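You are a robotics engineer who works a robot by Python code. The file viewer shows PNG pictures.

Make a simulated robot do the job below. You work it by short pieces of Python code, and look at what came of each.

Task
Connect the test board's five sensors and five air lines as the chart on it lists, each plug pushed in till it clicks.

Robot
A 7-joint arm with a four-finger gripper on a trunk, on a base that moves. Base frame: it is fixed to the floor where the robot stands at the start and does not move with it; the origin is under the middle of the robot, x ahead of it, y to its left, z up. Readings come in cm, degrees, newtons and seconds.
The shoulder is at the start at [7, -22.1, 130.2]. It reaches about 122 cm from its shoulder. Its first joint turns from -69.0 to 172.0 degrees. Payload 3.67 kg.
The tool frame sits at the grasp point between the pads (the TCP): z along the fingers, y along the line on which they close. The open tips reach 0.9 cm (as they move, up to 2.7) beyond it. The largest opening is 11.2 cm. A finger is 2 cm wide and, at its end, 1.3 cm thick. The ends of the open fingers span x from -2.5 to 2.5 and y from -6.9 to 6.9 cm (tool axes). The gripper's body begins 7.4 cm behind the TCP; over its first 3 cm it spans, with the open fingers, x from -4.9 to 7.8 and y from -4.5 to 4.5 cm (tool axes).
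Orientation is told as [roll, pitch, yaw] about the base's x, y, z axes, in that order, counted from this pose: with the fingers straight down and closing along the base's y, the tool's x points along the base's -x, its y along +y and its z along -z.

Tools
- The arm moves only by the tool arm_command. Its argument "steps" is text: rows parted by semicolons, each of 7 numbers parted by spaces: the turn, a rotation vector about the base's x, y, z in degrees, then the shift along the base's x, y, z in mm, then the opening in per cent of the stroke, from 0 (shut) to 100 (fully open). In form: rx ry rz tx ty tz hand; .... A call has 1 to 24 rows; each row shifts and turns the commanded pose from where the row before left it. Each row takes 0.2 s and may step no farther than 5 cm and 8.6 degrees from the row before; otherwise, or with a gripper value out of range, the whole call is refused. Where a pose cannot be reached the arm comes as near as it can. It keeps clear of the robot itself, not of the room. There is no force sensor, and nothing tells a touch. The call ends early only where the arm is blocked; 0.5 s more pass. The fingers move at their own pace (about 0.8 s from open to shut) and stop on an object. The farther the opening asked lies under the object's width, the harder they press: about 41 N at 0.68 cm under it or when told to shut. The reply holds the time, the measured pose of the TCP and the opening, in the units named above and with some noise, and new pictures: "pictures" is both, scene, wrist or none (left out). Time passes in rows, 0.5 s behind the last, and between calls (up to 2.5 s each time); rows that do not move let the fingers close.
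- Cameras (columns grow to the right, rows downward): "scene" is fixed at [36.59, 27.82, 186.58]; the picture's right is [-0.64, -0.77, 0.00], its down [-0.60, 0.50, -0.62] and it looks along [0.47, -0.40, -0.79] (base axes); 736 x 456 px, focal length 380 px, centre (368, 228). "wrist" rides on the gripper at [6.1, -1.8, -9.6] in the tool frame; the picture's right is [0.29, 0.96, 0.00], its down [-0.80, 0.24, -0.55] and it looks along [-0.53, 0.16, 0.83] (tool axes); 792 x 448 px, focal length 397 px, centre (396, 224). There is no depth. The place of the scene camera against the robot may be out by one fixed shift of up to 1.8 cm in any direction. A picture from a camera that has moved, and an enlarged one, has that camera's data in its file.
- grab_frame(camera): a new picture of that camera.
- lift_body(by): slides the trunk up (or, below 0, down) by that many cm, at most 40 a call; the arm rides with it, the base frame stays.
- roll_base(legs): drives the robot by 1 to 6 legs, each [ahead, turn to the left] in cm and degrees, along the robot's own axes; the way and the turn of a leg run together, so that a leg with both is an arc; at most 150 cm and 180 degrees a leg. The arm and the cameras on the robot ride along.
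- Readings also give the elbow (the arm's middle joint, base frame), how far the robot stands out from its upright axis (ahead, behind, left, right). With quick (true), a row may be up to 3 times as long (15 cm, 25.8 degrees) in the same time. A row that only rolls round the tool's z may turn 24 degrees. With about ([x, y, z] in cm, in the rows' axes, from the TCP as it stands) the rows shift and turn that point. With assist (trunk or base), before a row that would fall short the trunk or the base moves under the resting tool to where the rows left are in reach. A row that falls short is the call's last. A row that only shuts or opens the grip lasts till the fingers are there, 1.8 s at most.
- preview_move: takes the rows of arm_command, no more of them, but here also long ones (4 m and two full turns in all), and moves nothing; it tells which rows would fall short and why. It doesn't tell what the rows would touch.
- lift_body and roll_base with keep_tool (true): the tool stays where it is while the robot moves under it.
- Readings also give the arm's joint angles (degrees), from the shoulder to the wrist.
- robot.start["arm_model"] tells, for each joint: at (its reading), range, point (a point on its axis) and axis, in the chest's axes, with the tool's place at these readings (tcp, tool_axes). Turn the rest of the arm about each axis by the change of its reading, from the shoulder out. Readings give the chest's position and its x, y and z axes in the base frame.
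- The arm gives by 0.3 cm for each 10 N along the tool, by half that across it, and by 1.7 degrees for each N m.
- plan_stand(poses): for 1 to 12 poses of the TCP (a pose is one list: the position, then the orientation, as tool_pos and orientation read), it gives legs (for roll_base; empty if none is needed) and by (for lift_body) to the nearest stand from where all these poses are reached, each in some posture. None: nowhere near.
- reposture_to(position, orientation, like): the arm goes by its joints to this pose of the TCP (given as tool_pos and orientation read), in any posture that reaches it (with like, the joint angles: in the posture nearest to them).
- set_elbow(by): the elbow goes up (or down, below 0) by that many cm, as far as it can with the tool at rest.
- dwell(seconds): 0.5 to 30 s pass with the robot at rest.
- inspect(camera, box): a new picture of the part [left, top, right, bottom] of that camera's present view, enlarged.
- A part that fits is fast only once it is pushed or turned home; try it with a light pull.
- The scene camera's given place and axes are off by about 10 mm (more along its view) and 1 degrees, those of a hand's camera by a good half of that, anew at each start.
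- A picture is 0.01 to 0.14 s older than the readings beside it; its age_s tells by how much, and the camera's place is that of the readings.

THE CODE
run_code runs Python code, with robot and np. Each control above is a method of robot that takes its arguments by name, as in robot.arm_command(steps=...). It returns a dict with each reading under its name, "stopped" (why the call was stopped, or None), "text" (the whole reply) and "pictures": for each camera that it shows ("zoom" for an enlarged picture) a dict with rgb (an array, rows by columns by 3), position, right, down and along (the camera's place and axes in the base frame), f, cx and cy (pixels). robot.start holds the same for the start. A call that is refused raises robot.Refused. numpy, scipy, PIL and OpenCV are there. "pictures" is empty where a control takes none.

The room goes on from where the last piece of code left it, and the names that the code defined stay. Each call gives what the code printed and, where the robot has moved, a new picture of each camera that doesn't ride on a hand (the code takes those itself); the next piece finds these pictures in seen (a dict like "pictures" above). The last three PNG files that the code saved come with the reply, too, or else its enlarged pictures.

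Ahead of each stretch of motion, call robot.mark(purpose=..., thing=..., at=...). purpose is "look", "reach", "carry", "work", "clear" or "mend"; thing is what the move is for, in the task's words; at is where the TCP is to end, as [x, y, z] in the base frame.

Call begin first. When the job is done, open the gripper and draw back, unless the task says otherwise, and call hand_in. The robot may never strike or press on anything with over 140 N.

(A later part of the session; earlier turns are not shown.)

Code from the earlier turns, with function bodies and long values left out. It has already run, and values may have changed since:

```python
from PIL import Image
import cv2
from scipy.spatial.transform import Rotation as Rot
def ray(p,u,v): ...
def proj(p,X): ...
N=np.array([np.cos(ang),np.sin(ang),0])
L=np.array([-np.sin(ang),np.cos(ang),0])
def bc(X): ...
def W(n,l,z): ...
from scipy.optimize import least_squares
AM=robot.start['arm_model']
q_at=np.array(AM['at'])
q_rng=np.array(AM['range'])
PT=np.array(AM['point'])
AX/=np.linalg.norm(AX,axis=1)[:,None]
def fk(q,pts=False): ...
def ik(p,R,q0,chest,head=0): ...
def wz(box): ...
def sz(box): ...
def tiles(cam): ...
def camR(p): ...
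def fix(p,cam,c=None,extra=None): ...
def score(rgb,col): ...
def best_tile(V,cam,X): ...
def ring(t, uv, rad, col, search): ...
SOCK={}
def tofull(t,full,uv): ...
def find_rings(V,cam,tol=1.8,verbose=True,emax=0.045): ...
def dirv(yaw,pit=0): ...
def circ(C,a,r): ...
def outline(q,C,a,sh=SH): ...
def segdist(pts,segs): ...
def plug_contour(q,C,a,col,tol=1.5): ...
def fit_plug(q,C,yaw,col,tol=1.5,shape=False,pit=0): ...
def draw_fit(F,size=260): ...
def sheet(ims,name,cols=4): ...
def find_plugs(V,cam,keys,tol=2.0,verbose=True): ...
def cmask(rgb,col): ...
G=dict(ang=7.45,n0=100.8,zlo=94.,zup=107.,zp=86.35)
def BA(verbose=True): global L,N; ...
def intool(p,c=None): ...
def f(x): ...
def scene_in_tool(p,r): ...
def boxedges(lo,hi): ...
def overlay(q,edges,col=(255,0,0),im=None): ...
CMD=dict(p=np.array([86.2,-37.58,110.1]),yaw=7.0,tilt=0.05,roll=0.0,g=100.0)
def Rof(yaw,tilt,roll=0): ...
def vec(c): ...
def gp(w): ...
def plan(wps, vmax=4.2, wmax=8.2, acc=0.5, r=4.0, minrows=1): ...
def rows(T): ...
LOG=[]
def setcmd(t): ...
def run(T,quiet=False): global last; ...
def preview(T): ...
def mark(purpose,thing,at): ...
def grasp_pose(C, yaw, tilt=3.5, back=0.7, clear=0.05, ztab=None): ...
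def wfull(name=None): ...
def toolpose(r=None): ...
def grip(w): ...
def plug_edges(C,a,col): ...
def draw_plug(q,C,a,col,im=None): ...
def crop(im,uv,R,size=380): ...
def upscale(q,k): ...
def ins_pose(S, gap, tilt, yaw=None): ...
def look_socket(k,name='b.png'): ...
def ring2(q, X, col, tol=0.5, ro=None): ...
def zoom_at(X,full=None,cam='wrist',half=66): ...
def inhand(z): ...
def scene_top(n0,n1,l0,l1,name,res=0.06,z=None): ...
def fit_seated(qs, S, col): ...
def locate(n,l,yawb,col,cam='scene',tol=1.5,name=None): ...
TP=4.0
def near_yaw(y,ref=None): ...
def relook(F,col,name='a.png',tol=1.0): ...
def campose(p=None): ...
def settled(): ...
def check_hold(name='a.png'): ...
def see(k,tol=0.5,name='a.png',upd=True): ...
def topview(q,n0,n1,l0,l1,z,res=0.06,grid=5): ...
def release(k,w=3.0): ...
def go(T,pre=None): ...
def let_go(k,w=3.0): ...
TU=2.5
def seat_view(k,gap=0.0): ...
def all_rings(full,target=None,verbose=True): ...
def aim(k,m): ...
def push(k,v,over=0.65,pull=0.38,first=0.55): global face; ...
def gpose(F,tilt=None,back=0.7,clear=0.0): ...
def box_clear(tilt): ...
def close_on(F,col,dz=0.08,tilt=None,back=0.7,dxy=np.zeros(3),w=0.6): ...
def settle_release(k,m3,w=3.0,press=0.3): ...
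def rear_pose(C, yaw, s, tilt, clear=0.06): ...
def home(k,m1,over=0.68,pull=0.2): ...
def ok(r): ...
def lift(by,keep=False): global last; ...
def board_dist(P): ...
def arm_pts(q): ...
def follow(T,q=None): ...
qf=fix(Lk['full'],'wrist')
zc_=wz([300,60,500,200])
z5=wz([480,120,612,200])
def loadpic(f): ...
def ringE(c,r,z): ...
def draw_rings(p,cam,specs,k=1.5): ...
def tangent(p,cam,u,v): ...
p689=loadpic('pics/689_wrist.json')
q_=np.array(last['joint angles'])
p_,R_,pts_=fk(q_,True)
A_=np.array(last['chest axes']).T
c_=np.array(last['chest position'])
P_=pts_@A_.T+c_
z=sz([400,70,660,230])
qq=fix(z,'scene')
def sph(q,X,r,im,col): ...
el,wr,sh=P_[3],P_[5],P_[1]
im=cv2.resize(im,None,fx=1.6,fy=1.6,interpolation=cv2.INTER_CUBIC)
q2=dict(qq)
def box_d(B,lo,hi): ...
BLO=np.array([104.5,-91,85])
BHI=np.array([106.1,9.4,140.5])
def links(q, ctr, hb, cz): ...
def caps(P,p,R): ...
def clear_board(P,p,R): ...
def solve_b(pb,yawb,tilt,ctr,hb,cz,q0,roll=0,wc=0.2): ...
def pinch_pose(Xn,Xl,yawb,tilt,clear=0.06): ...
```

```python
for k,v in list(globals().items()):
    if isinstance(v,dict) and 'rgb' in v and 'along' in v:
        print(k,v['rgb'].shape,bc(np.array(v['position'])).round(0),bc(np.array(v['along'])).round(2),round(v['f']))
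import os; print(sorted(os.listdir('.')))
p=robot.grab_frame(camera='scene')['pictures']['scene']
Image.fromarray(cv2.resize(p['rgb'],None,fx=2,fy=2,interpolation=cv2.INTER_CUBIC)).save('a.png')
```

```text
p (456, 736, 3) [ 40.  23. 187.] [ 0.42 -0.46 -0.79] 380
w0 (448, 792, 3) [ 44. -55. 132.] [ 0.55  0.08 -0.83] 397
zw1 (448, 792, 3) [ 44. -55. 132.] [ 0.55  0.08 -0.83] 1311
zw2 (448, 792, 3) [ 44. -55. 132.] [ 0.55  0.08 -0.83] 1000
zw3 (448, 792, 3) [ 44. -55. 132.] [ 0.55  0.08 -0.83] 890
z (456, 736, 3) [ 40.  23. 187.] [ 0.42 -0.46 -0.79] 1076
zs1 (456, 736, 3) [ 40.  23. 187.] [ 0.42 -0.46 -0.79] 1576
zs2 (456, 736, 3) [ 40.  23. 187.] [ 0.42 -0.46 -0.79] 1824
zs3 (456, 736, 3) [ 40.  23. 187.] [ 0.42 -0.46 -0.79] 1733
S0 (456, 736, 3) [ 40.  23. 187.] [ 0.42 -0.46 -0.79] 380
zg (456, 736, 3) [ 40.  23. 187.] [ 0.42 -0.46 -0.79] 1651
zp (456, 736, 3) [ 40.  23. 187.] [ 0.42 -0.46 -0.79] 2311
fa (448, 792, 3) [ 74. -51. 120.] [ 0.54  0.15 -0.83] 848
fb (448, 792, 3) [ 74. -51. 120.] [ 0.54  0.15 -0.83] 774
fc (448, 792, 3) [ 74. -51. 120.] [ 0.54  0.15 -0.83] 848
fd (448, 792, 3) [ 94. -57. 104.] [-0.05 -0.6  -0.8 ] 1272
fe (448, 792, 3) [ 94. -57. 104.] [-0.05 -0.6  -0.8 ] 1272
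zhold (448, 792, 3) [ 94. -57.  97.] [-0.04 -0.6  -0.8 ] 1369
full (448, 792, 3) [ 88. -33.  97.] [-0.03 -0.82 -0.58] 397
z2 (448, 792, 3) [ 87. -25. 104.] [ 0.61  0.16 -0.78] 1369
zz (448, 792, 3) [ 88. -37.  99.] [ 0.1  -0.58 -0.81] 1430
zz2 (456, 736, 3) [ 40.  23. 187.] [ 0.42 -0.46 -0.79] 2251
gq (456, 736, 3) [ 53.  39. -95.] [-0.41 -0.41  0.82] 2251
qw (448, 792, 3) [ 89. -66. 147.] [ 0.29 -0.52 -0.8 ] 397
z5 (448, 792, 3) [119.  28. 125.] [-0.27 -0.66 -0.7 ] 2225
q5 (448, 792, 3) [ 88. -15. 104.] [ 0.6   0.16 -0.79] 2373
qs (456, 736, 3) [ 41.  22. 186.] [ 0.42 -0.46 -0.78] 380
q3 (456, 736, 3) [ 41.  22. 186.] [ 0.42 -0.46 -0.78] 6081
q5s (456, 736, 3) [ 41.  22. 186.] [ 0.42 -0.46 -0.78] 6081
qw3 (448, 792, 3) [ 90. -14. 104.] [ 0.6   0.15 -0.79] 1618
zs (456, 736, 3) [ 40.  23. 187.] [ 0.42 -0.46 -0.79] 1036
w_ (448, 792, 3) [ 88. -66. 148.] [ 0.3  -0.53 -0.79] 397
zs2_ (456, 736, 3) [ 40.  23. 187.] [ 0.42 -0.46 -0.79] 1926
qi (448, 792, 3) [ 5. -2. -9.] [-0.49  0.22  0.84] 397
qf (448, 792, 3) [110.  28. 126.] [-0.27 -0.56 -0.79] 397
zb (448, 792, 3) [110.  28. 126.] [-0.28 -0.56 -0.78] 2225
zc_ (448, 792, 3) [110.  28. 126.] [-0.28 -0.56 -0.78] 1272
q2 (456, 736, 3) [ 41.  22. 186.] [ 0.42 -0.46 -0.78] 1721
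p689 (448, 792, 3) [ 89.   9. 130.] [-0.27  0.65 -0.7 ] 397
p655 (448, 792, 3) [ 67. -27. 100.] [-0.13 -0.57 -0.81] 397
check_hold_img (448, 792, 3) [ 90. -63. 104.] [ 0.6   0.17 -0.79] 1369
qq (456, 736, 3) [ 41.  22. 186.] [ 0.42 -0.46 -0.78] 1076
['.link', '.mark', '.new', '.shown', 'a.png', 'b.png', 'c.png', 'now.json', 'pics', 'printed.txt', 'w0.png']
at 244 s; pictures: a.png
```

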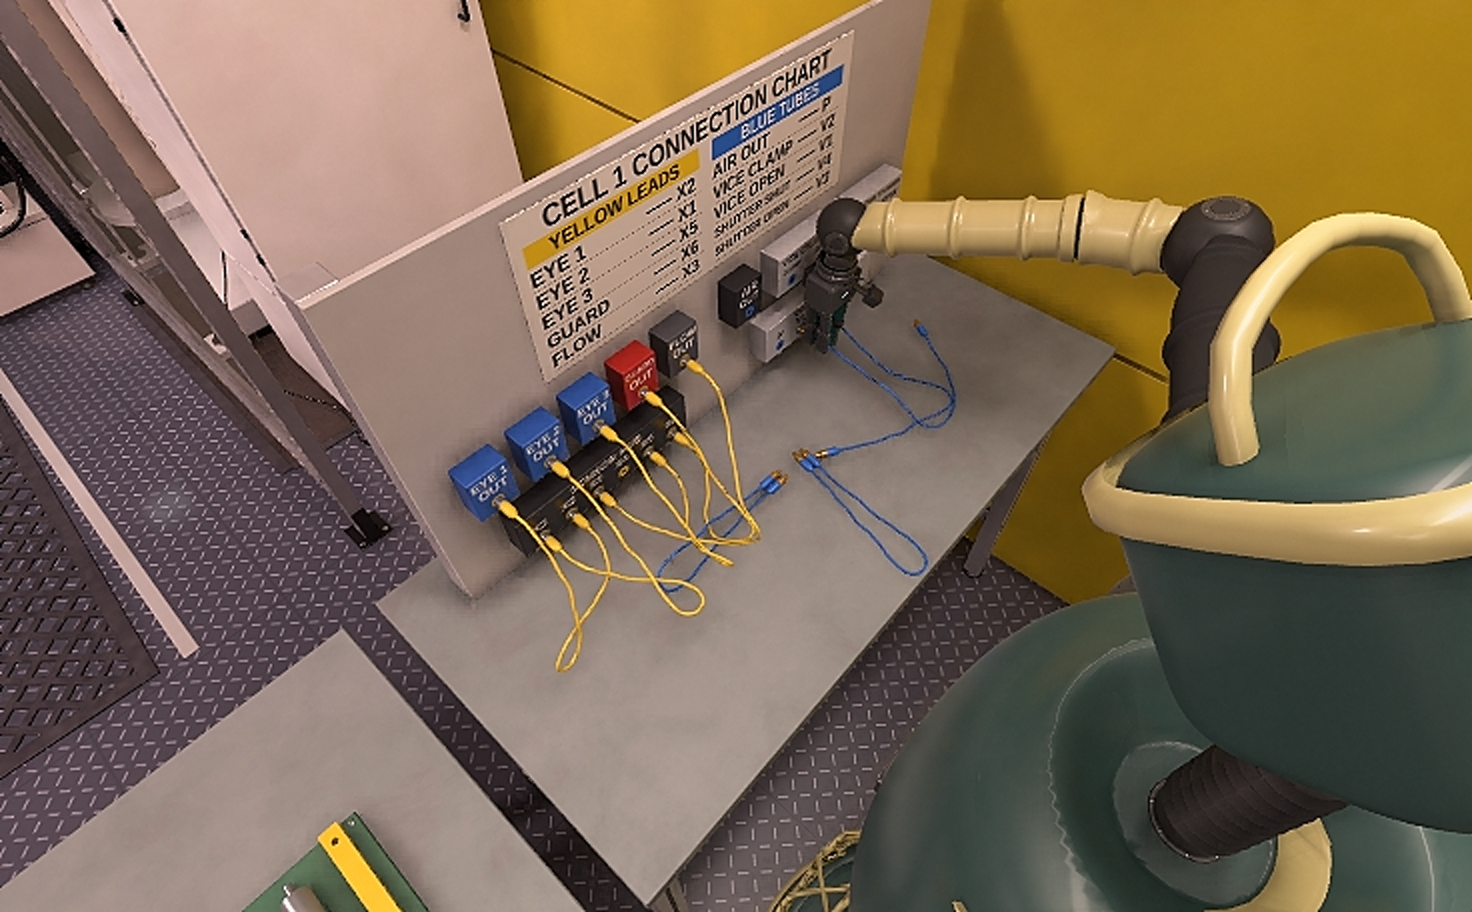

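```python
Image.fromarray(cv2.resize(p689['rgb'],None,fx=1.5,fy=1.5,interpolation=cv2.INTER_CUBIC)).save('a.png')
Image.fromarray(cv2.resize(qf['rgb'],None,fx=1.5,fy=1.5,interpolation=cv2.INTER_CUBIC)).save('b.png')
Image.fromarray(np.vstack([z5['rgb'],zc_['rgb']])).save('c.png')
```

```text
at 244 s; pictures: a.png, b.png, c.png
```

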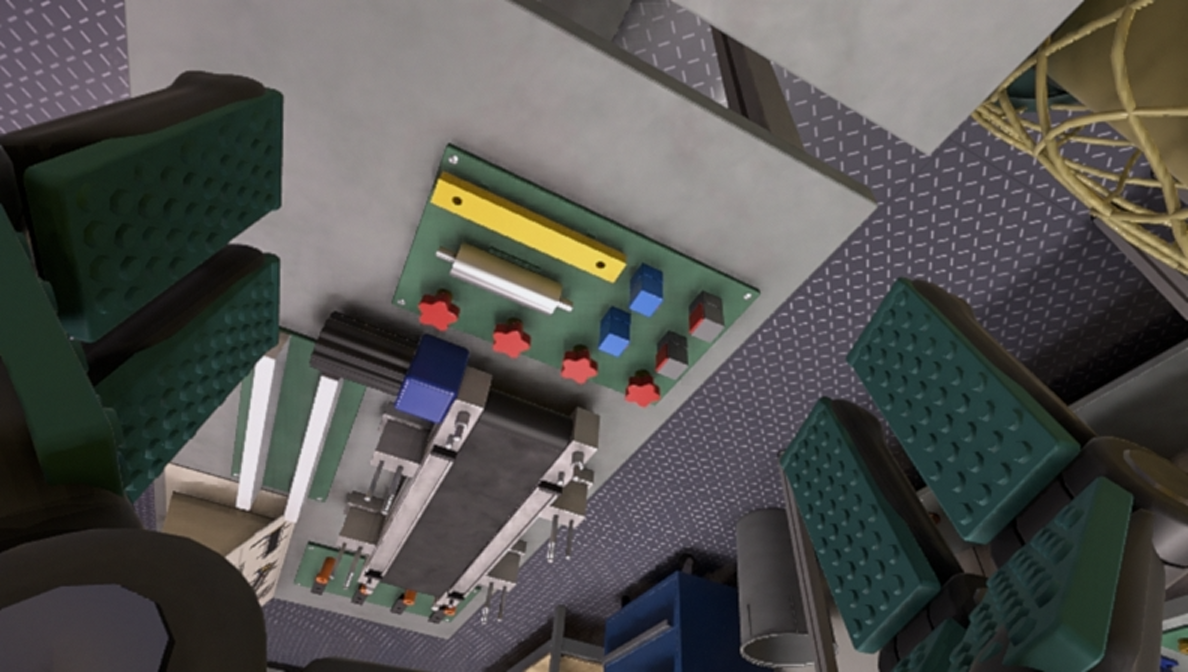

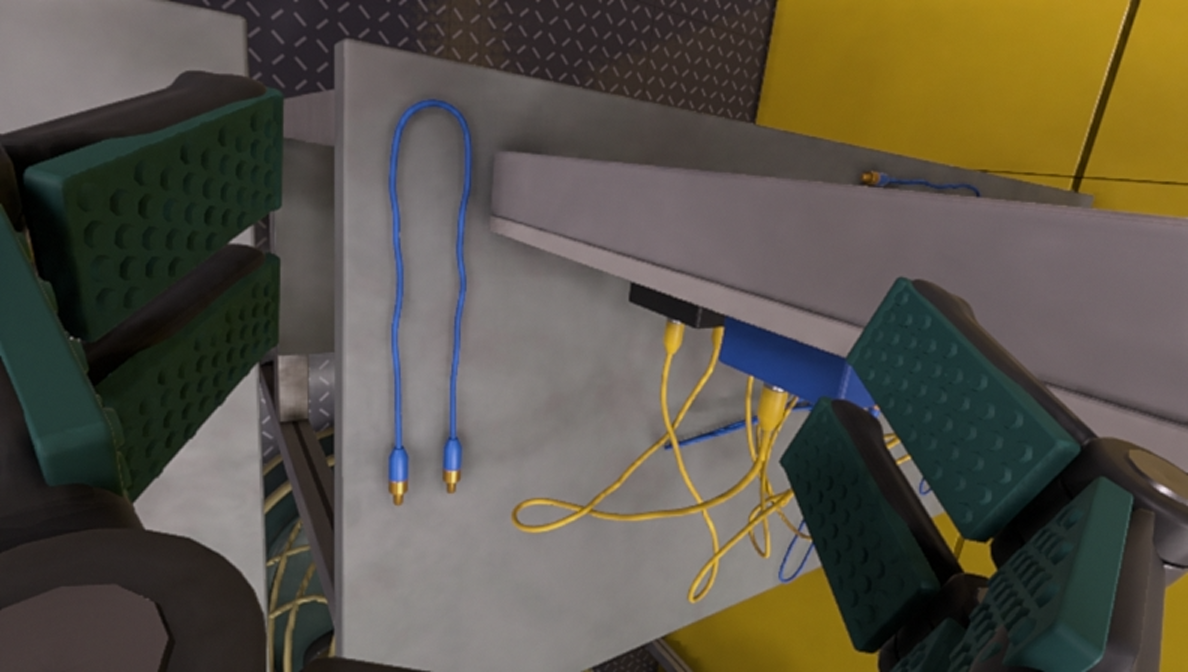

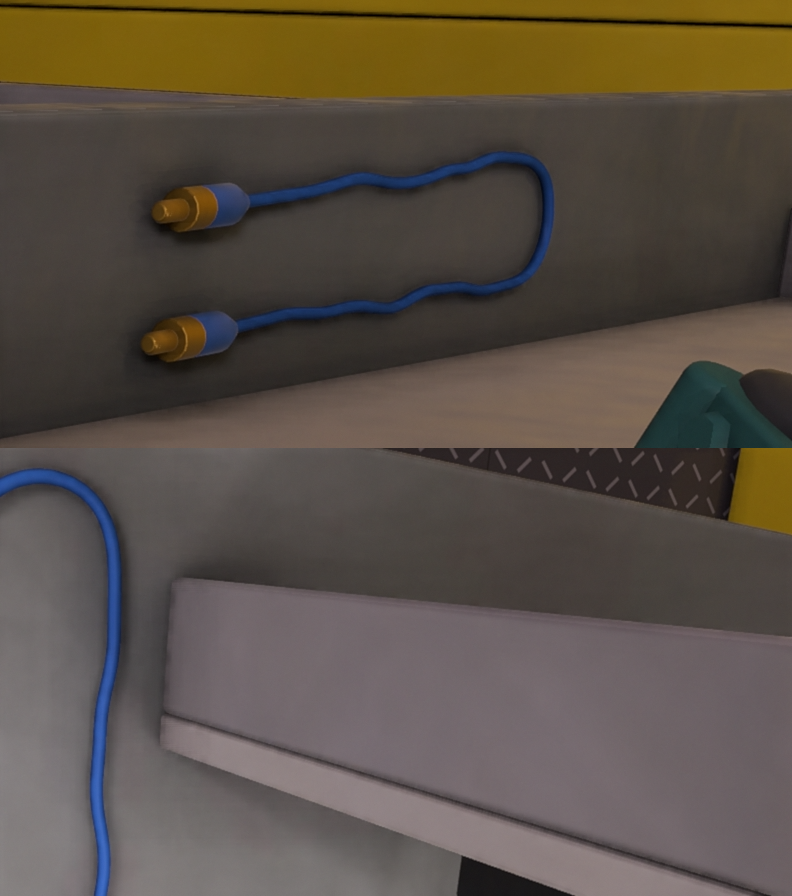

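```python
def onz(q,u,v,z):
    o,d=ray(q,u,v); return bc(o+d*(z-o[2])/d[2])
qa=fix(p689,'wrist'); qs_=fix(p,'scene'); qb=fix(qf,'wrist')
for zz_ in (75,80,85):
    print(zz_,'rear-right corner scene',onz(qs_,344/2,629/2,zz_),'wrist',onz(qb,246/1.5,18/1.5,zz_))
    print('   near',onz(qa,876/1.5,205/1.5,zz_),'far',onz(qa,450/1.5,637/1.5,zz_),onz(qa,262/1.5,600/1.5,zz_),'rear edge',onz(qa,128/1.5,60/1.5,zz_))
print('blue cab',onz(qa,690/1.5,562/1.5,0),'bin',onz(qa,760/1.5,515/1.5,0),'leg',onz(qa,560/1.5,612/1.5,0), 'bench',onz(qa,1000/1.5,410/1.5,0),onz(qa,1188/1.5,340/1.5,0))
print('post foot',onz(qs_,365/2,545/2,0),'mat corner',onz(qs_,158/2,672/2,0),onz(qs_,0,775/2,0),'strip',onz(qs_,188/2,655/2,0),'wall',onz(qb,760/1.5,120/1.5,0))
def floor_map(q,n0,n1,l0,l1,res=0.5,z=0):
    nn=np.arange(n1,n0,-res); ll=np.arange(l1,l0,-res); X=nn[:,None,None]*N+ll[None,:,None]*L+np.array([0,0,z]); d=(X-q['position'])@q['along']
    uv=proj(q,X.reshape(-1,3)).reshape(len(nn),len(ll),2).astype(np.float32)-.5; uv[d<1]=-10
    im=cv2.remap(q['rgb'],uv[...,0],uv[...,1],cv2.INTER_LINEAR)
    for n in range(int(np.ceil(n0/50))*50,int(n1),50): y=int((n1-n)/res); im[y,::4]=255; cv2.putText(im,str(n),(2,y),0,0.4,(255,255,255))
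    for l in range(int(np.ceil(l0/50))*50,int(l1),50): x=int((l1-l)/res); im[::4,min(x,im.shape[1]-1)]=255; cv2.putText(im,str(l),(x,im.shape[0]-4),0,0.4,(255,255,255))
    return im
Image.fromarray(floor_map(qa,-150,250,-50,450)).save('a.png')
Image.fromarray(floor_map(qs_,50,350,-200,200)).save('b.png')
```

```text
75 rear-right corner scene [122.83  24.62  75.  ] wrist [117.36  23.26  75.  ]
   near [51.66 27.79 75.  ] far [ 51.42 177.1   75.  ] [ 98.52 182.63  75.  ] rear edge [121.8   49.09  75.  ]
80 rear-right corner scene [119.12  24.51  80.  ] wrist [116.6   23.65  80.  ]
   near [55.04 26.14 80.  ] far [ 54.83 161.78  80.  ] [ 97.61 166.79  80.  ] rear edge [118.76  45.49  80.  ]
85 rear-right corner scene [115.4   24.41  85.  ] wrist [115.84  24.04  85.  ]
   near [58.43 24.49 85.  ] far [ 58.23 146.45  85.  ] [ 96.7  150.96  85.  ] rear edge [115.72  41.89  85.  ]
blue cab [-65.3  235.84   0.  ] bin [-65.6  183.81   0.  ] leg [-39.79 328.15   0.  ] bench [-87.8   89.71   0.  ] [-104.02   43.57    0.  ]
post foot [197.7    8.46   0.  ] mat corner [203.28  64.4    0.  ] [205.27 100.12   0.  ] strip [202.16  57.22   0.  ] wall [ 131.86 -109.7     0.  ]
Traceback (most recent call last):
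  File "code129", line 17, in <module>
    Image.fromarray(floor_map(qa,-150,250,-50,450)).save('a.png')
                    ~~~~~~~~~^^^^^^^^^^^^^^^^^^^^^
  File "code129", line 14, in floor_map
    for n in range(int(np.ceil(n0/50))*50,int(n1),50): y=int((n1-n)/res); im[y,::4]=255; cv2.putText(im,str(n),(2,y),0,0.4,(255,255,255))
                                                                          ~~^^^^^^^
IndexError: index 800 is out of bounds for axis 0 with size 800
at 244 s; pictures: none, as the robot has not moved
```

```python
Image.fromarray(floor_map(qa,-149,251,-49,451)).save('a.png')
Image.fromarray(floor_map(qs_,51,351,-199,201)).save('b.png')
Image.fromarray(cv2.resize(np.ascontiguousarray(p689['rgb'][280:448,60:560][::-1,::-1]),None,fx=2.5,fy=2.5,interpolation=cv2.INTER_CUBIC)).save('c.png')
for zz_ in (0,40,85): print(zz_,onz(qa,170/1.5,465/1.5,zz_),onz(qa,290/1.5,520/1.5,zz_),onz(qa,262/1.5,600/1.5,zz_))
```

```text
0 [160.78 285.46   0.  ] [109.23 306.02   0.  ] [112.15 420.1    0.  ]
40 [138.5  200.37  40.  ] [102.87 214.58  40.  ] [104.88 293.44  40.  ]
85 [113.44 104.64  85.  ] [ 95.7  111.71  85.  ] [ 96.7  150.96  85.  ]
at 244 s; pictures: a.png, b.png, c.png
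```

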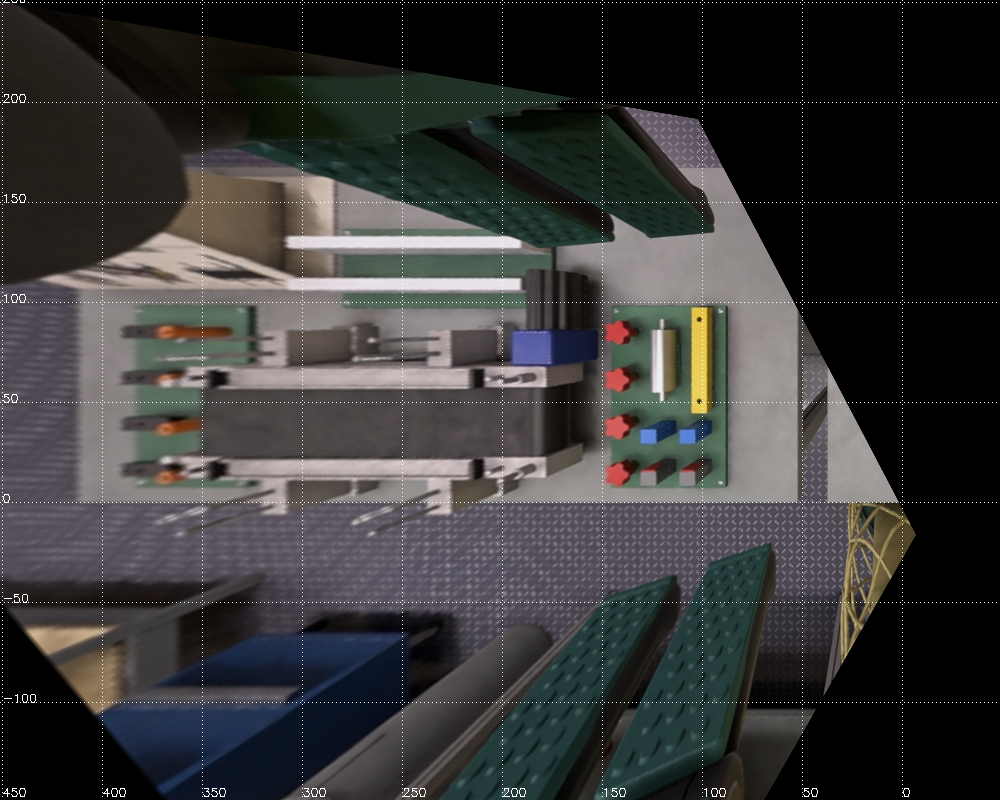

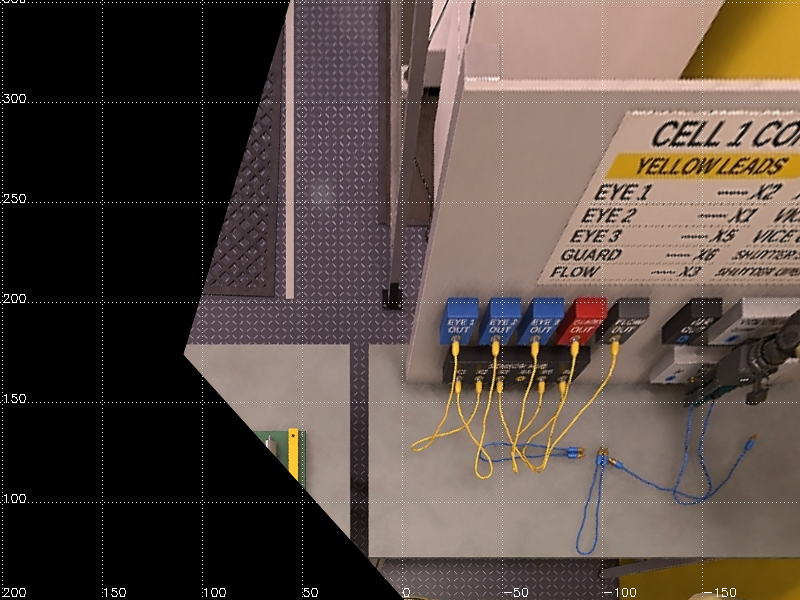

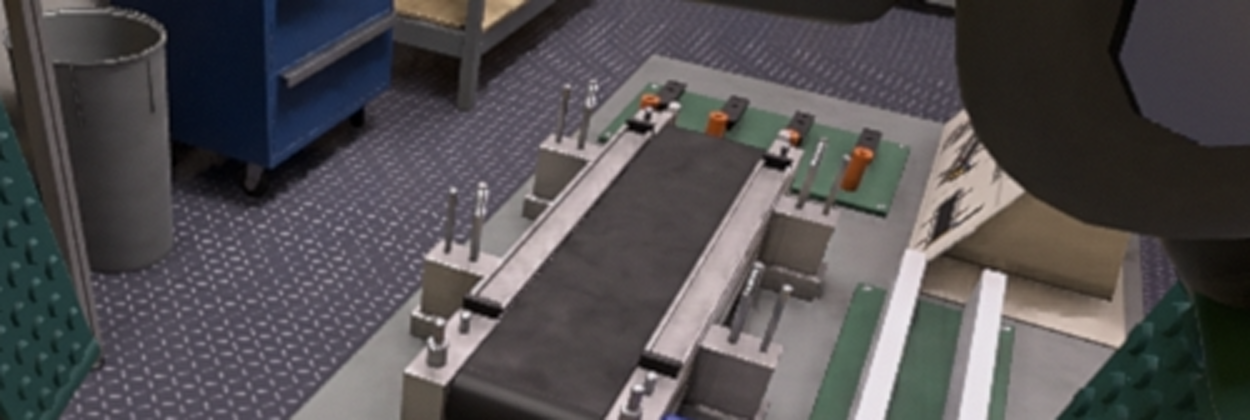

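```python
def meanpose(n=8):
    P=[];Rs=[]
    for i in range(n):
        t,Rt=campose(); P.append(t); Rs.append(Rt)
    return np.mean(P,0),Rot.from_matrix(np.array(Rs)).mean().as_matrix(),np.std(P,0)
def roll(legs,keep=False):
    global last
    p0,R0_,_=meanpose(); dp=p0-CMD['p']; Rc=Rof(CMD['yaw'],CMD['tilt'],CMD['roll']); h0=last['robot x, y, heading'][2]
    r=robot.roll_base(legs=legs,keep_tool=True) if keep else robot.roll_base(legs=legs); last=r
    p1,R1_,sd=meanpose(); dR=Rot.from_matrix(R1_@R0_.T); dy=np.degrees(dR.as_euler('xyz'))
    turn=0 if keep else sum(l[1] for l in legs); dyaw=dy[2]+360*np.round((turn-dy[2])/360)
    newp=p1-Rot.from_euler('z',dyaw,degrees=True).as_matrix()@dp
    print('t',r['clock'],'base',bc(np.r_[r['robot x, y, heading'][:2],0])[:2],'heading',round(r['robot x, y, heading'][2]-G['ang'],1),'tool moved',bc(newp-CMD['p']),'turned',dy.round(2),'sd',sd.round(2),'q',r['joint angles'],'elbow',bc(np.array(r['elbow'])),r['stopped'] or '')
    CMD['p']=newp; CMD['yaw']=CMD['yaw']+dyaw
    return r
F4=locate(89.2,-84.1,-30,'b',name='a.png')
let_go('V1')
p0=CMD['p'].copy(); tgt=W(90,-65,101.0)
mark('clear','plug in V1',tgt)
T=plan([dict(p=p0+[0,0,3.4]-N*1.3,r=1.5),dict(p=tgt)],vmax=3.0); run(T)
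```

```text
scene C [ 88.93 -83.71] dir -31.3 R 0.658 err 0.013
t 245.2 rows 1 at [ 96.22 -60.93  95.68] err [ 0.05  0.17 -0.11] rot [-0.    0.    0.21] w 2.99 q [99.5, 72.2, 66.6, 93.3, -89.8, -70.2, 19.7] 
t 246.8 rows 6 at [ 90.02 -64.89 100.79] err [ 0.02  0.11 -0.21] rot [ 0.1  -0.1   0.12] w 2.99 q [105.7, 81.0, 66.6, 99.4, -90.5, -76.4, 17.0]
at 247 s; pictures: scene, a.png
```

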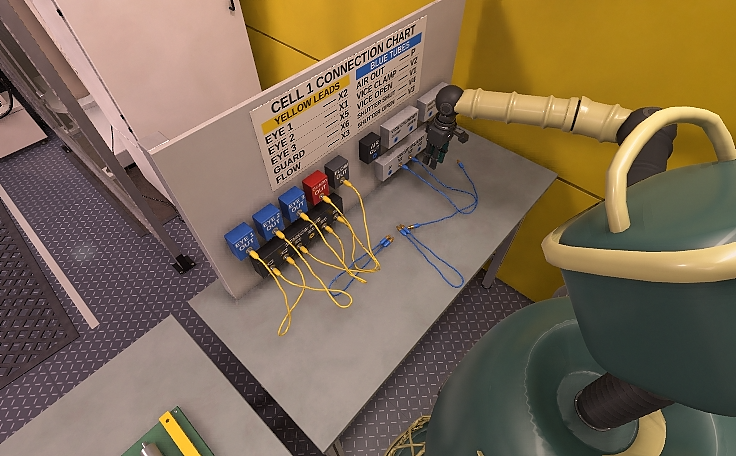

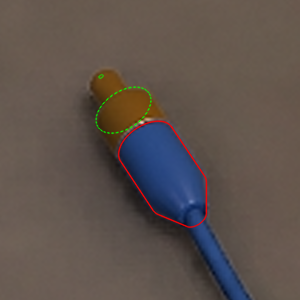

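```python
qs_=fix(seen['scene'],'scene'); ax=np.array(last['robot x, y, heading'][:2])
for u,v in ((425,445),(428,420),(440,392),(455,362),(475,338),(500,317),(535,299),(400,430),(388,452),(543,250),(565,290),(590,350)):
    o,d=ray(qs_,u,v); s=-( (o[:2]-ax)@d[:2])/(d[:2]@d[:2]); X=o+d*s
    print((u,v),'closest r',round(np.linalg.norm(X[:2]-ax),1),'at z',round(X[2],1))
def simpath(T,ctr,hb,cz,q):
    out=[]
    for t in T:
        pb=bc(t[:3]) if False else np.array([t[:3]@N,t[:3]@L,t[2]]); Rt=Rof(t[3]-G['ang'],t[4],t[5]); q0=q.copy()
        def f(q):
            P,p,R=links(q,ctr,hb,cz); return np.r_[p-pb,Rot.from_matrix(R@Rt.T).as_rotvec()*57,0.01*(q-q0)]
        s=least_squares(f,np.clip(q0,q_rng[:,0]+.1,q_rng[:,1]-.1),bounds=(q_rng[:,0],q_rng[:,1])); q=s.x
        out.append((q,np.linalg.norm(s.fun[:6]),links(q,ctr,hb,cz)[0][3]))
    return out
q=np.array(last['joint angles']); ctr0=np.array([24.,-1.8])
for f in np.linspace(0.2,1,5):
    ctr=ctr0+f*np.array([7.7,-1.9]); q=simpath([vec(CMD)],ctr,-1-25*f,128,q)[0][0]
print(q.round(0))
tg=[(86,-82,91,-31),(95,-65.7,108.6,0),(81,-50,88,59),(95,-57.7,108.6,0),(82,-43,88,-8),(76,-43,143,0),(76,-75,143,0),(96,-72.3,95.6,0),(86,-90,88,-30),(95,-84.6,108.6,0),(85,-34,88,-90),(96,-55.5,95.6,0)]
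cur=vec(CMD)
for n,l,z_,y in tg:
    nx=np.r_[W(n,l,z_),y+G['ang'],4 if z_<130 else 15,0,10]; o=simpath(np.linspace(cur,nx,6)[1:],ctr,-26,128,q); q=o[-1][0]; cur=nx
    print((n,l,z_,y),q.round(0),round(o[-1][1],2),o[-1][2].round(0))
```

```text
(425, 445) closest r 17.7 at z 68.7
(428, 420) closest r 19.9 at z 99.5
(440, 392) closest r 20.2 at z 120.2
(455, 362) closest r 20.2 at z 134.5
(475, 338) closest r 19.4 at z 142.2
(500, 317) closest r 18.3 at z 147.7
(535, 299) closest r 16.4 at z 152.0
(400, 430) closest r 24.2 at z 103.2
(388, 452) closest r 25.5 at z 87.7
(543, 250) closest r 18.1 at z 160.2
(565, 290) closest r 14.9 at z 154.5
(590, 350) closest r 9.7 at z 146.2
[101.  52.  69.  98. -87. -72.  19.]
(86, -82, 91, -31) [ 94.  55.  66.  83. -87. -67.  32.] 0.0 [ 39. -78. 129.]
(95, -65.7, 108.6, 0) [104.  46.  72.  90. -81. -79.  15.] 0.0 [ 47. -75. 136.]
(81, -50, 88, 59) [ 93.  51.  65. 115. -97. -65. -21.] 0.0 [ 43. -77. 128.]
(95, -57.7, 108.6, 0) [105.  44.  72.  96. -82. -78.  24.] 0.0 [ 49. -74. 137.]
(82, -43, 88, -8) [  93.   44.   64.  119. -104.  -66.   59.] 0.0 [ 49. -74. 128.]
(76, -43, 143, 0) [129.  52.  90. 118. -64. -94.  43.] 0.0 [ 36. -73. 150.]
(76, -75, 143, 0) [ 124.   65.   86.   94.  -74. -101.    6.] 0.0 [ 28. -77. 142.]
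(96, -72.3, 95.6, 0) [ 93.  46.  74.  81. -86. -72.   8.] 0.0 [ 48. -75. 129.]
(86, -90, 88, -30) [ 88.  54.  72.  70. -86. -67.  20.] 0.0 [ 41. -77. 126.]
(95, -84.6, 108.6, 0) [ 99.  47.  77.  67. -81. -82.  -7.] 0.0 [ 46. -75. 133.]
(85, -34, 88, -90) [  87.   33.   72.  115. -103.  -77.  149.] 0.01 [ 58. -69. 124.]
(96, -55.5, 95.6, 0) [ 93.  42.  74.  95. -91. -72.  28.] 0.01 [ 51. -73. 129.]
at 247 s; pictures: none, as the robot has not moved
```

```python
hov=gpose(F4)+[0,0,3]
mark('reach','free plug of the V1 tube',hov)
roll([[7,-25]],keep=True)
T=plan([dict(p=hov+[0,0,3]+L*3,yaw=near_yaw(F4['yaw']),tilt=TP,r=4),dict(p=hov)]); r=preview(T)
if ok(r):
    run(T); settled(); print(last['chest axes'][2]); F4=relook(F4,'b')
```

```text
t 251.4 base [30.62 -3.43] heading -25.8 tool moved [0.15 0.09 0.08] turned [-0.11  0.11  0.12] sd [0. 0. 0.] q [99.3, 51.3, 71.6, 97.0, -87.2, -72.8, 18.7] elbow [ 41.95 -76.31 132.69] 
7 every row is in reach
t 253.3 rows 7 at [ 86.08 -81.91  90.36] err [ 0.02  0.07 -0.38] rot [ 0.34 -0.21  0.23] w 2.99 q [93.1, 54.8, 67.6, 81.7, -87.2, -67.0, 31.5] 
settled err [-0.13  0.01 -0.4 ] rot [ 0.22 -0.16  0.28]
[-0.0002, -0.001, 1.0]
wrist C [ 88.77 -83.72] moved [-0.16 -0.  ] dir -29.0 R 0.658 err 0.042
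at 253 s; pictures: scene, a.png
```

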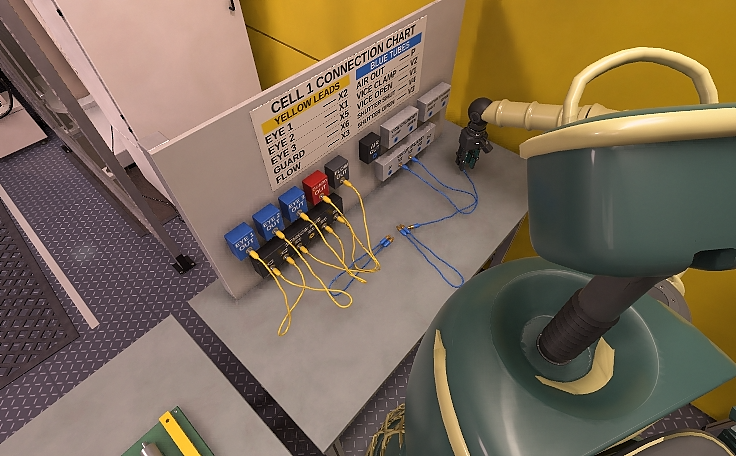

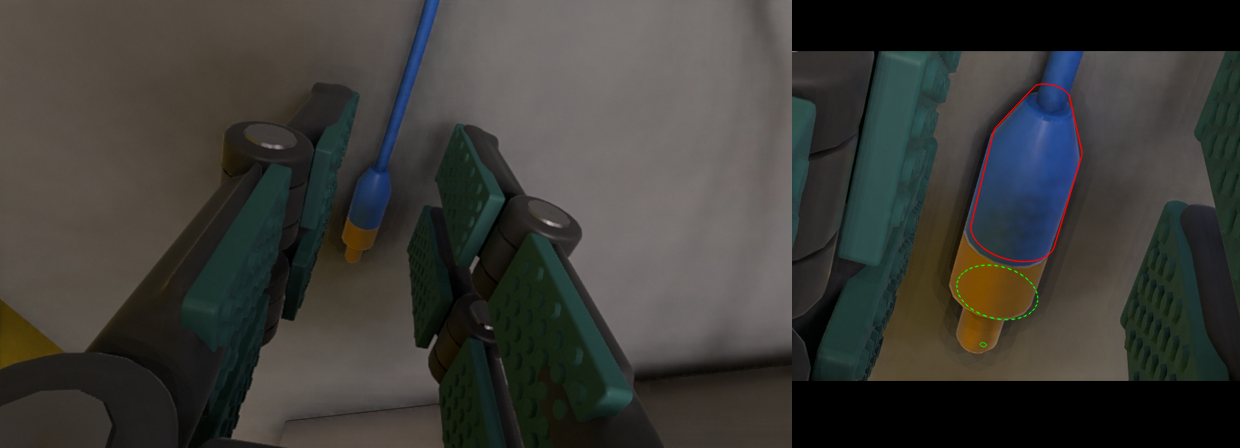

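```python
F4['C']=W(88.88,-83.76,G['zp']); F4['yaw']=-30.2+G['ang']
close_on(F4,'b',dz=0.3,tilt=TU,back=0.5); check_hold(); print(box_clear(TU+0.5))
```

```text
t 255.4 rows 4 at [ 86.18 -82.05  87.73] err [-0.03  0.15 -0.25] rot [ 0.26 -0.15 -0.07] w 1.41 q [91.3, 53.6, 67.5, 79.3, -86.2, -66.7, 29.4] 
in-hand z measured 2.16 if tips on table 2.26
in hand [-3.22  0.    2.23] shift 0.23
-0.014113265199161012
at 255 s; pictures: scene, a.png
```

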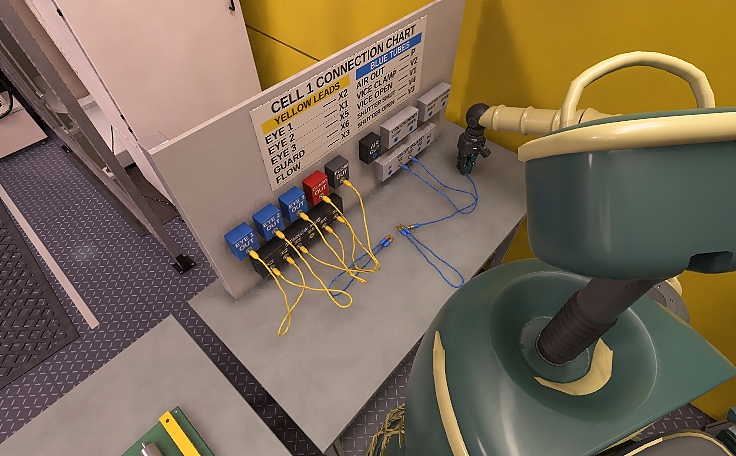

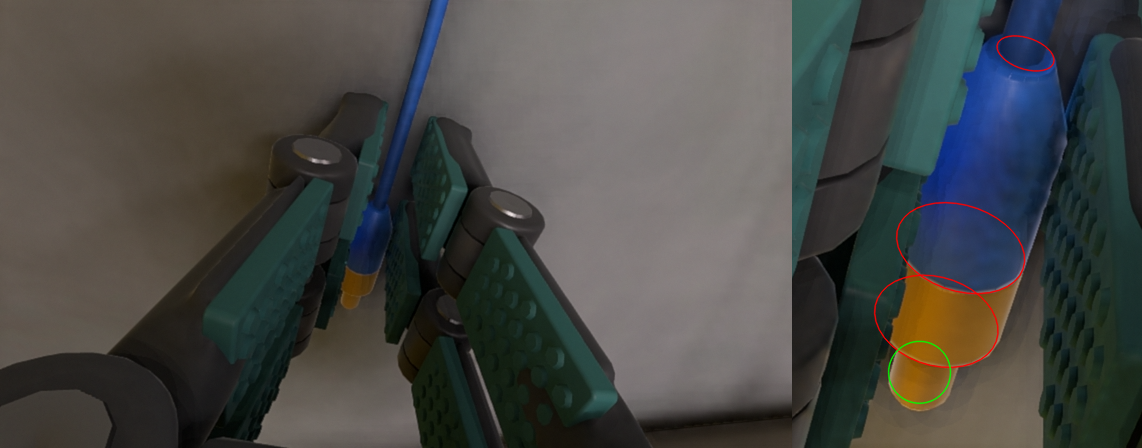

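```python
k='OPEN'; tl=TU+0.5
pre=ins_pose(SOCK[k],0.6,tl)+[0,0,0.35]+N*0.05
mark('carry','plug of the V1 tube to VICE OPEN',pre)
T=plan([dict(p=CMD['p']+[0,0,5],r=4),dict(p=pre-N*2.5,yaw=near_yaw(G['ang']),tilt=tl,r=2),dict(p=pre)],acc=0.35); r=preview(T)
if ok(r):
    run(T); m=see(k); v=aim(k,m)
```

```text
10 every row is in reach
t 257.8 rows 10 at [ 94.84 -65.58 108.86] err [0.11 0.01 0.03] rot [0.5  0.   0.04] w 1.41 q [103.6, 45.6, 72.6, 88.3, -80.6, -79.7, 14.7] 
OPEN tip->hole [0.54, -0.05, -0.21] r 0.966 frac 0.51 slip 0.0 gap if in 1.51 side -0.07 ring off [-0.1  -0.15] lag [-0.09 -0.09 -0.2 ]
['V3 r0.962 f0.86', 'V4 r0.963 f1.00', 'AIR r0.968 f1.00', 'OPEN r0.968 f0.51', 'SHUT r0.964 f1.00']
aim [ 0.52 -0.06 -0.17] d [ 0.08  0.08  0.    0.03 -0.05  0.04] cal [ 0.33  0.19  0.64  0.93 -0.08 -0.23] {'ang': 7.85, 'n0': 100.94, 'zlo': 93.45, 'zup': 106.44, 'zp': 85.71}
at 259 s; pictures: scene, a.png
```

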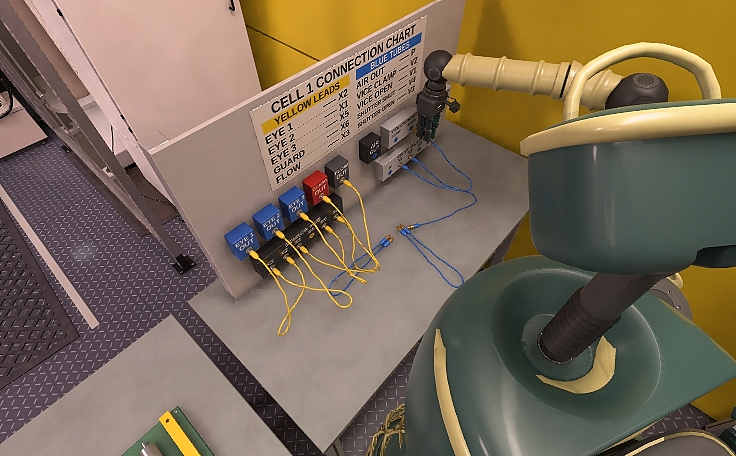

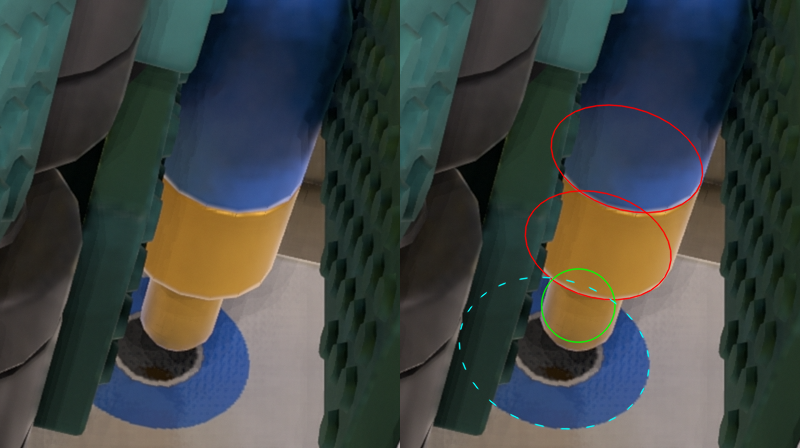

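```python
m=see(k); v=aim(k,m); vv=(v+m['v'])/2
if np.linalg.norm(v-m['v'])<0.15: m=push(k,vv+[0,0,0.04],over=0.7,pull=0.2,first=0.6)
```

```text
OPEN tip->hole [0.52, -0.06, -0.17] r 0.963 frac 0.52 slip 0.02 gap if in 1.53 side -0.09 ring off [-0.06 -0.11] lag [-0.08 -0.08 -0.24]
['V3 r0.959 f0.85', 'V4 r0.961 f1.00', 'AIR r0.966 f1.00', 'OPEN r0.965 f0.51', 'SHUT r0.962 f1.00']
aim [ 0.53 -0.07 -0.17] d [ 0.05  0.05  0.03  0.04 -0.03  0.01] cal [ 0.32  0.19  0.64  0.92 -0.09 -0.21] {'ang': 7.82, 'n0': 100.96, 'zlo': 93.44, 'zup': 106.43, 'zp': 85.7}
t 260.7 rows 4 at [ 95.87 -65.55 108.47] err [-0.06  0.   -0.23] rot [ 0.2  -0.2   0.12] w 1.41 q [102.6, 44.6, 73.4, 86.9, -81.3, -79.9, 14.5] 
OPEN tip->hole [-0.56, 0.01, 0.05] r 0.952 frac 0.43 slip 0.04 gap if in 0.69 side 0.02 ring off [0.02 0.04] lag [-0.05 -0.01 -0.27]
t 261.8 rows 5 at [ 96.57 -65.52 108.58] err [-0.65  0.04 -0.12] rot [0.3  0.7  0.23] w 1.41 q [102.6, 43.4, 73.1, 85.0, -80.5, -80.4, 13.6] 
OPEN tip->hole [-1.26, -0.01, 0.07] r 0.961 frac 0.43 slip 0.03 gap if in 0.02 side 0.0 ring off [0.03 0.02] lag [-0.69 -0.02 -0.2 ]
t 262.7 rows 3 at [ 96.48 -65.5  108.51] err [ 0.2   0.06 -0.19] rot [ 0.1  -0.1   0.22] w 1.38 q [102.9, 44.1, 72.9, 86.1, -80.9, -79.5, 14.2] 
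OPEN tip->hole [-1.16, -0.01, -0.02] r 0.978 frac 0.43 slip 0.03 gap if in 0.04 side -0.01 ring off [ 0.01 -0.14] lag [-0.01 -0.03 -0.18]
HOLDS 0.016
at 263 s; pictures: scene, a.png
```

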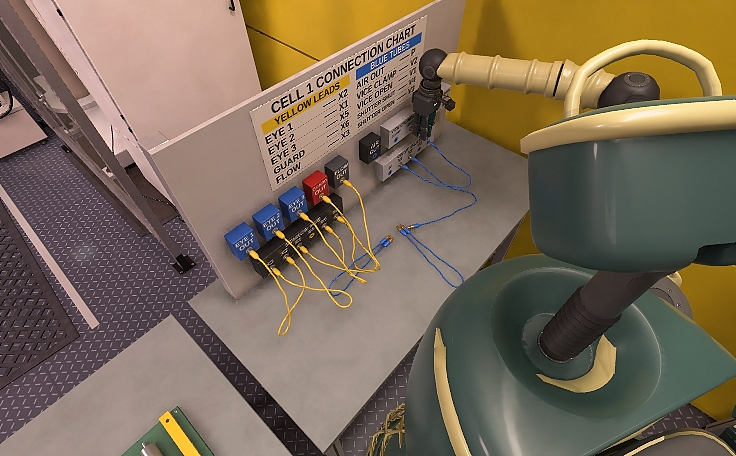

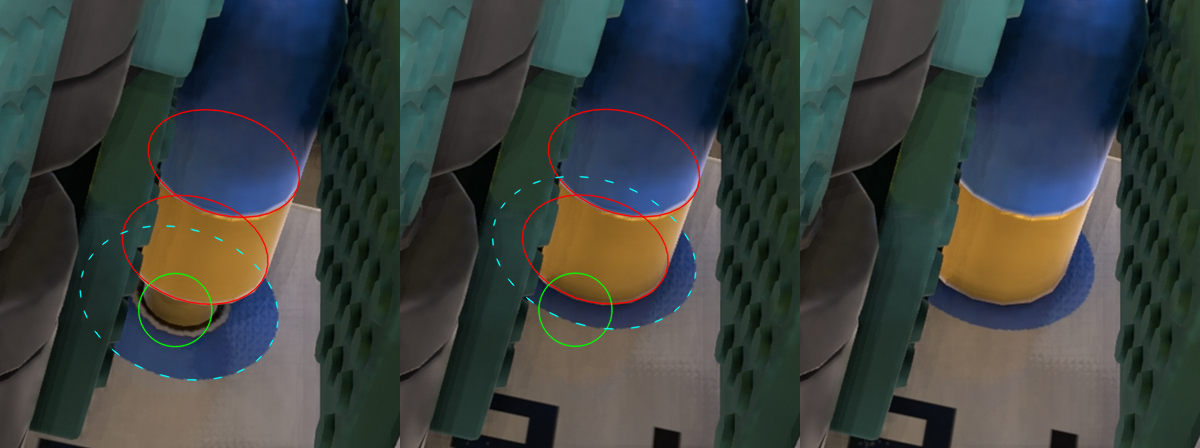

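```python
F1=locate(83.24,-47.05,59.1,'b',name='b.png'); q=scene_top(56,104,-104,-20,'a.png',res=0.08)
```

```text
scene C [ 83.29 -46.96] dir 59.0 R 0.657 err 0.008
at 263 s; pictures: b.png, a.png
```

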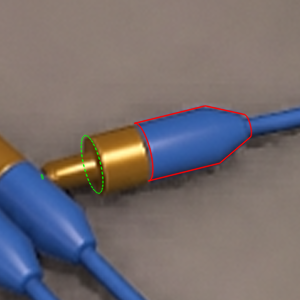

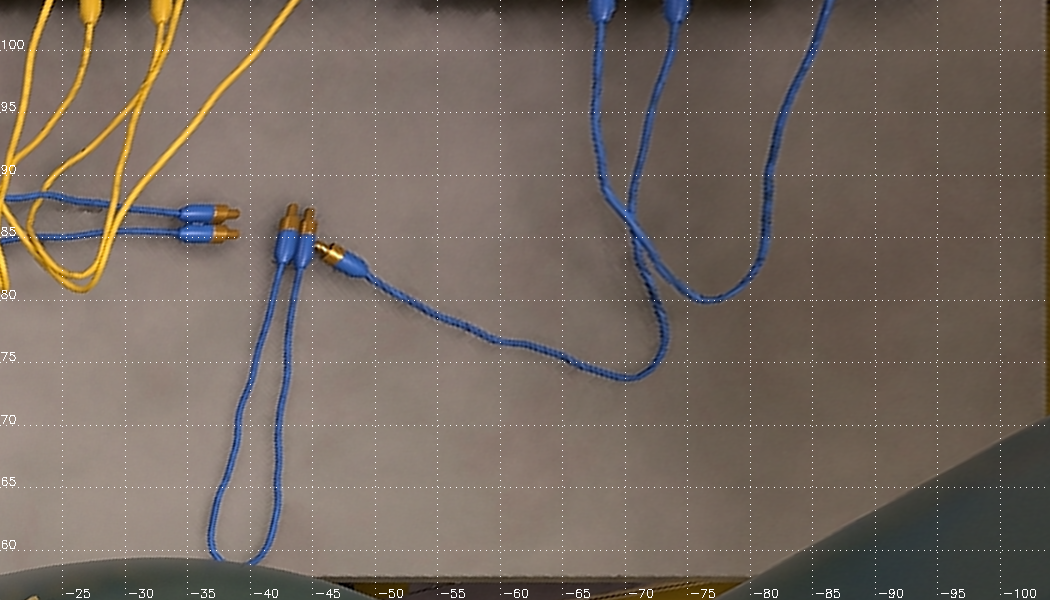

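```python
let_go('OPEN')
hov=gpose(F1,TU,0.5)+[0,0,3.2]; p0=CMD['p'].copy()
mark('reach','free plug of the V2 tube',hov)
T=plan([dict(p=p0+[0,0,3.8]-N*1.0,r=1.5),dict(p=p0+[0,0,3.5]-N*5+L*8,yaw=CMD['yaw']+15,r=5),dict(p=hov+[0,0,4],yaw=near_yaw(F1['yaw']),tilt=TU,r=3),dict(p=hov)]); r=preview(T)
if ok(r):
    run(T); settled(); F1b=relook(F1,'b')
```

```text
t 263.5 rows 1 at [ 96.35 -65.48 108.46] err [ 0.07  0.08 -0.24] rot [ 0.1  -0.3   0.02] w 2.96 q [102.9, 44.2, 72.8, 86.4, -81.0, -79.4, 14.4] 
11 every row is in reach
t 266.1 rows 11 at [ 81.74 -49.62  90.65] err [ 0.04 -0.01 -0.22] rot [ 0.33  0.15 -0.  ] w 2.96 q [92.6, 49.8, 68.1, 113.7, -95.4, -68.7, -20.6] 
settled err [ 0.   -0.01 -0.14] rot [0.33 0.19 0.02]
wrist C [ 83.29 -46.91] moved [0.01 0.05] dir 59.8 R 0.696 err 0.009
at 266 s; pictures: scene, a.png
```

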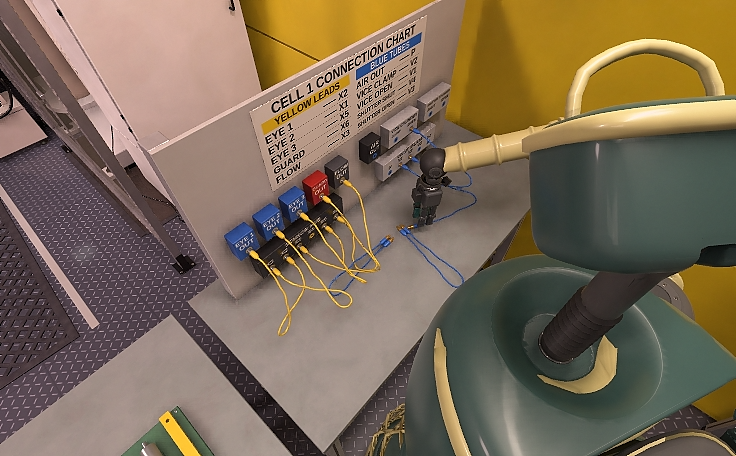

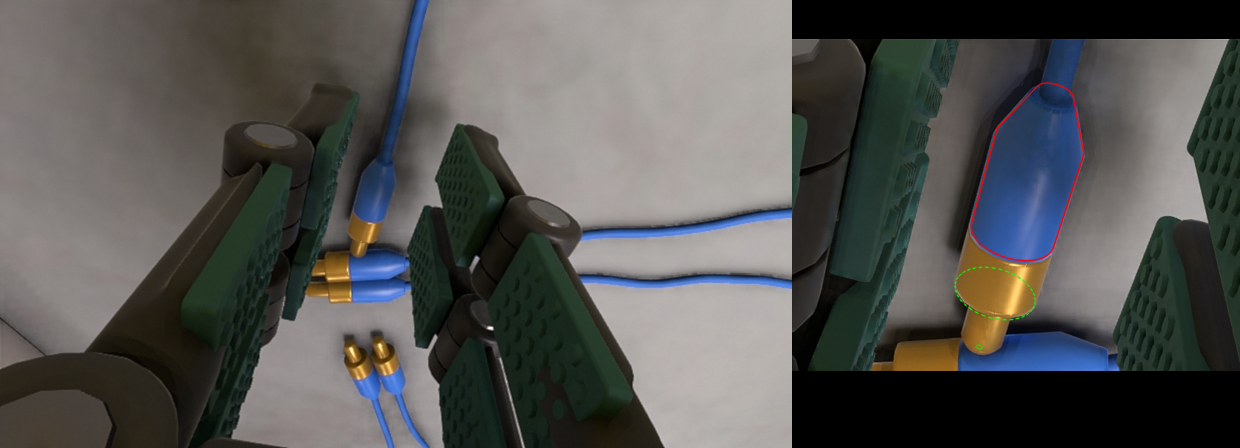

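```python
F1=F1b
close_on(F1,'b',dz=0.18,tilt=TU,back=0.6); check_hold('b.png')
if 1.3<last['grip_width']<1.5:
    k='CLAMP'; tl=TU+0.5
    pre=ins_pose(SOCK[k],0.6,tl)+[0,0,0.22]+N*0.1
    mark('carry','plug of the V2 tube to VICE CLAMP',pre)
    T=plan([dict(p=CMD['p']+[0,0,5]-dirv(CMD['yaw'])*0.8,r=4),dict(p=pre-N*2.5,yaw=near_yaw(G['ang']),tilt=tl,r=2),dict(p=pre)],acc=0.35); r=preview(T)
    if ok(r):
        run(T); m=see(k); v=aim(k,m)
```

```text
t 267.5 rows 4 at [ 81.67 -49.57  87.81] err [-0.02  0.1  -0.04] rot [-0.26  0.15 -0.04] w 1.39 q [90.6, 49.0, 67.2, 112.6, -97.7, -67.3, -21.0] 
in-hand z measured 2.23 if tips on table 2.26
in hand [-3.14  0.    2.25] shift 0.05
12 every row is in reach
t 270.5 rows 12 at [ 94.93 -57.48 108.56] err [ 0.02  0.06 -0.16] rot [ 0.   -0.4   0.18] w 1.39 q [103.1, 43.4, 74.3, 95.0, -82.4, -79.6, 23.9] 
CLAMP tip->hole [0.56, 0.01, -0.08] r 0.947 frac 0.51 slip -0.0 gap if in 1.67 side 0.0 ring off [0.04 0.06] lag [-0.01  0.01 -0.17]
['X5 r0.946 f0.54 (no)', 'X6 r0.951 f0.64 (no)', 'P r0.946 f0.34 (no)', 'V2 r0.945 f0.71', 'V3 r0.944 f0.67 (no)', 'V4 r0.946 f1.00', 'CLAMP r0.949 f0.52', 'OPEN r0.956 f0.71']
aim [ 0.57  0.02 -0.1 ] d [-0.05 -0.05  0.01 -0.05  0.03 -0.03] cal [ 0.33  0.19  0.64  0.93 -0.09 -0.23] {'ang': 7.84, 'n0': 100.95, 'zlo': 93.44, 'zup': 106.43, 'zp': 85.7}
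at 271 s; pictures: scene, b.png, a.png
```

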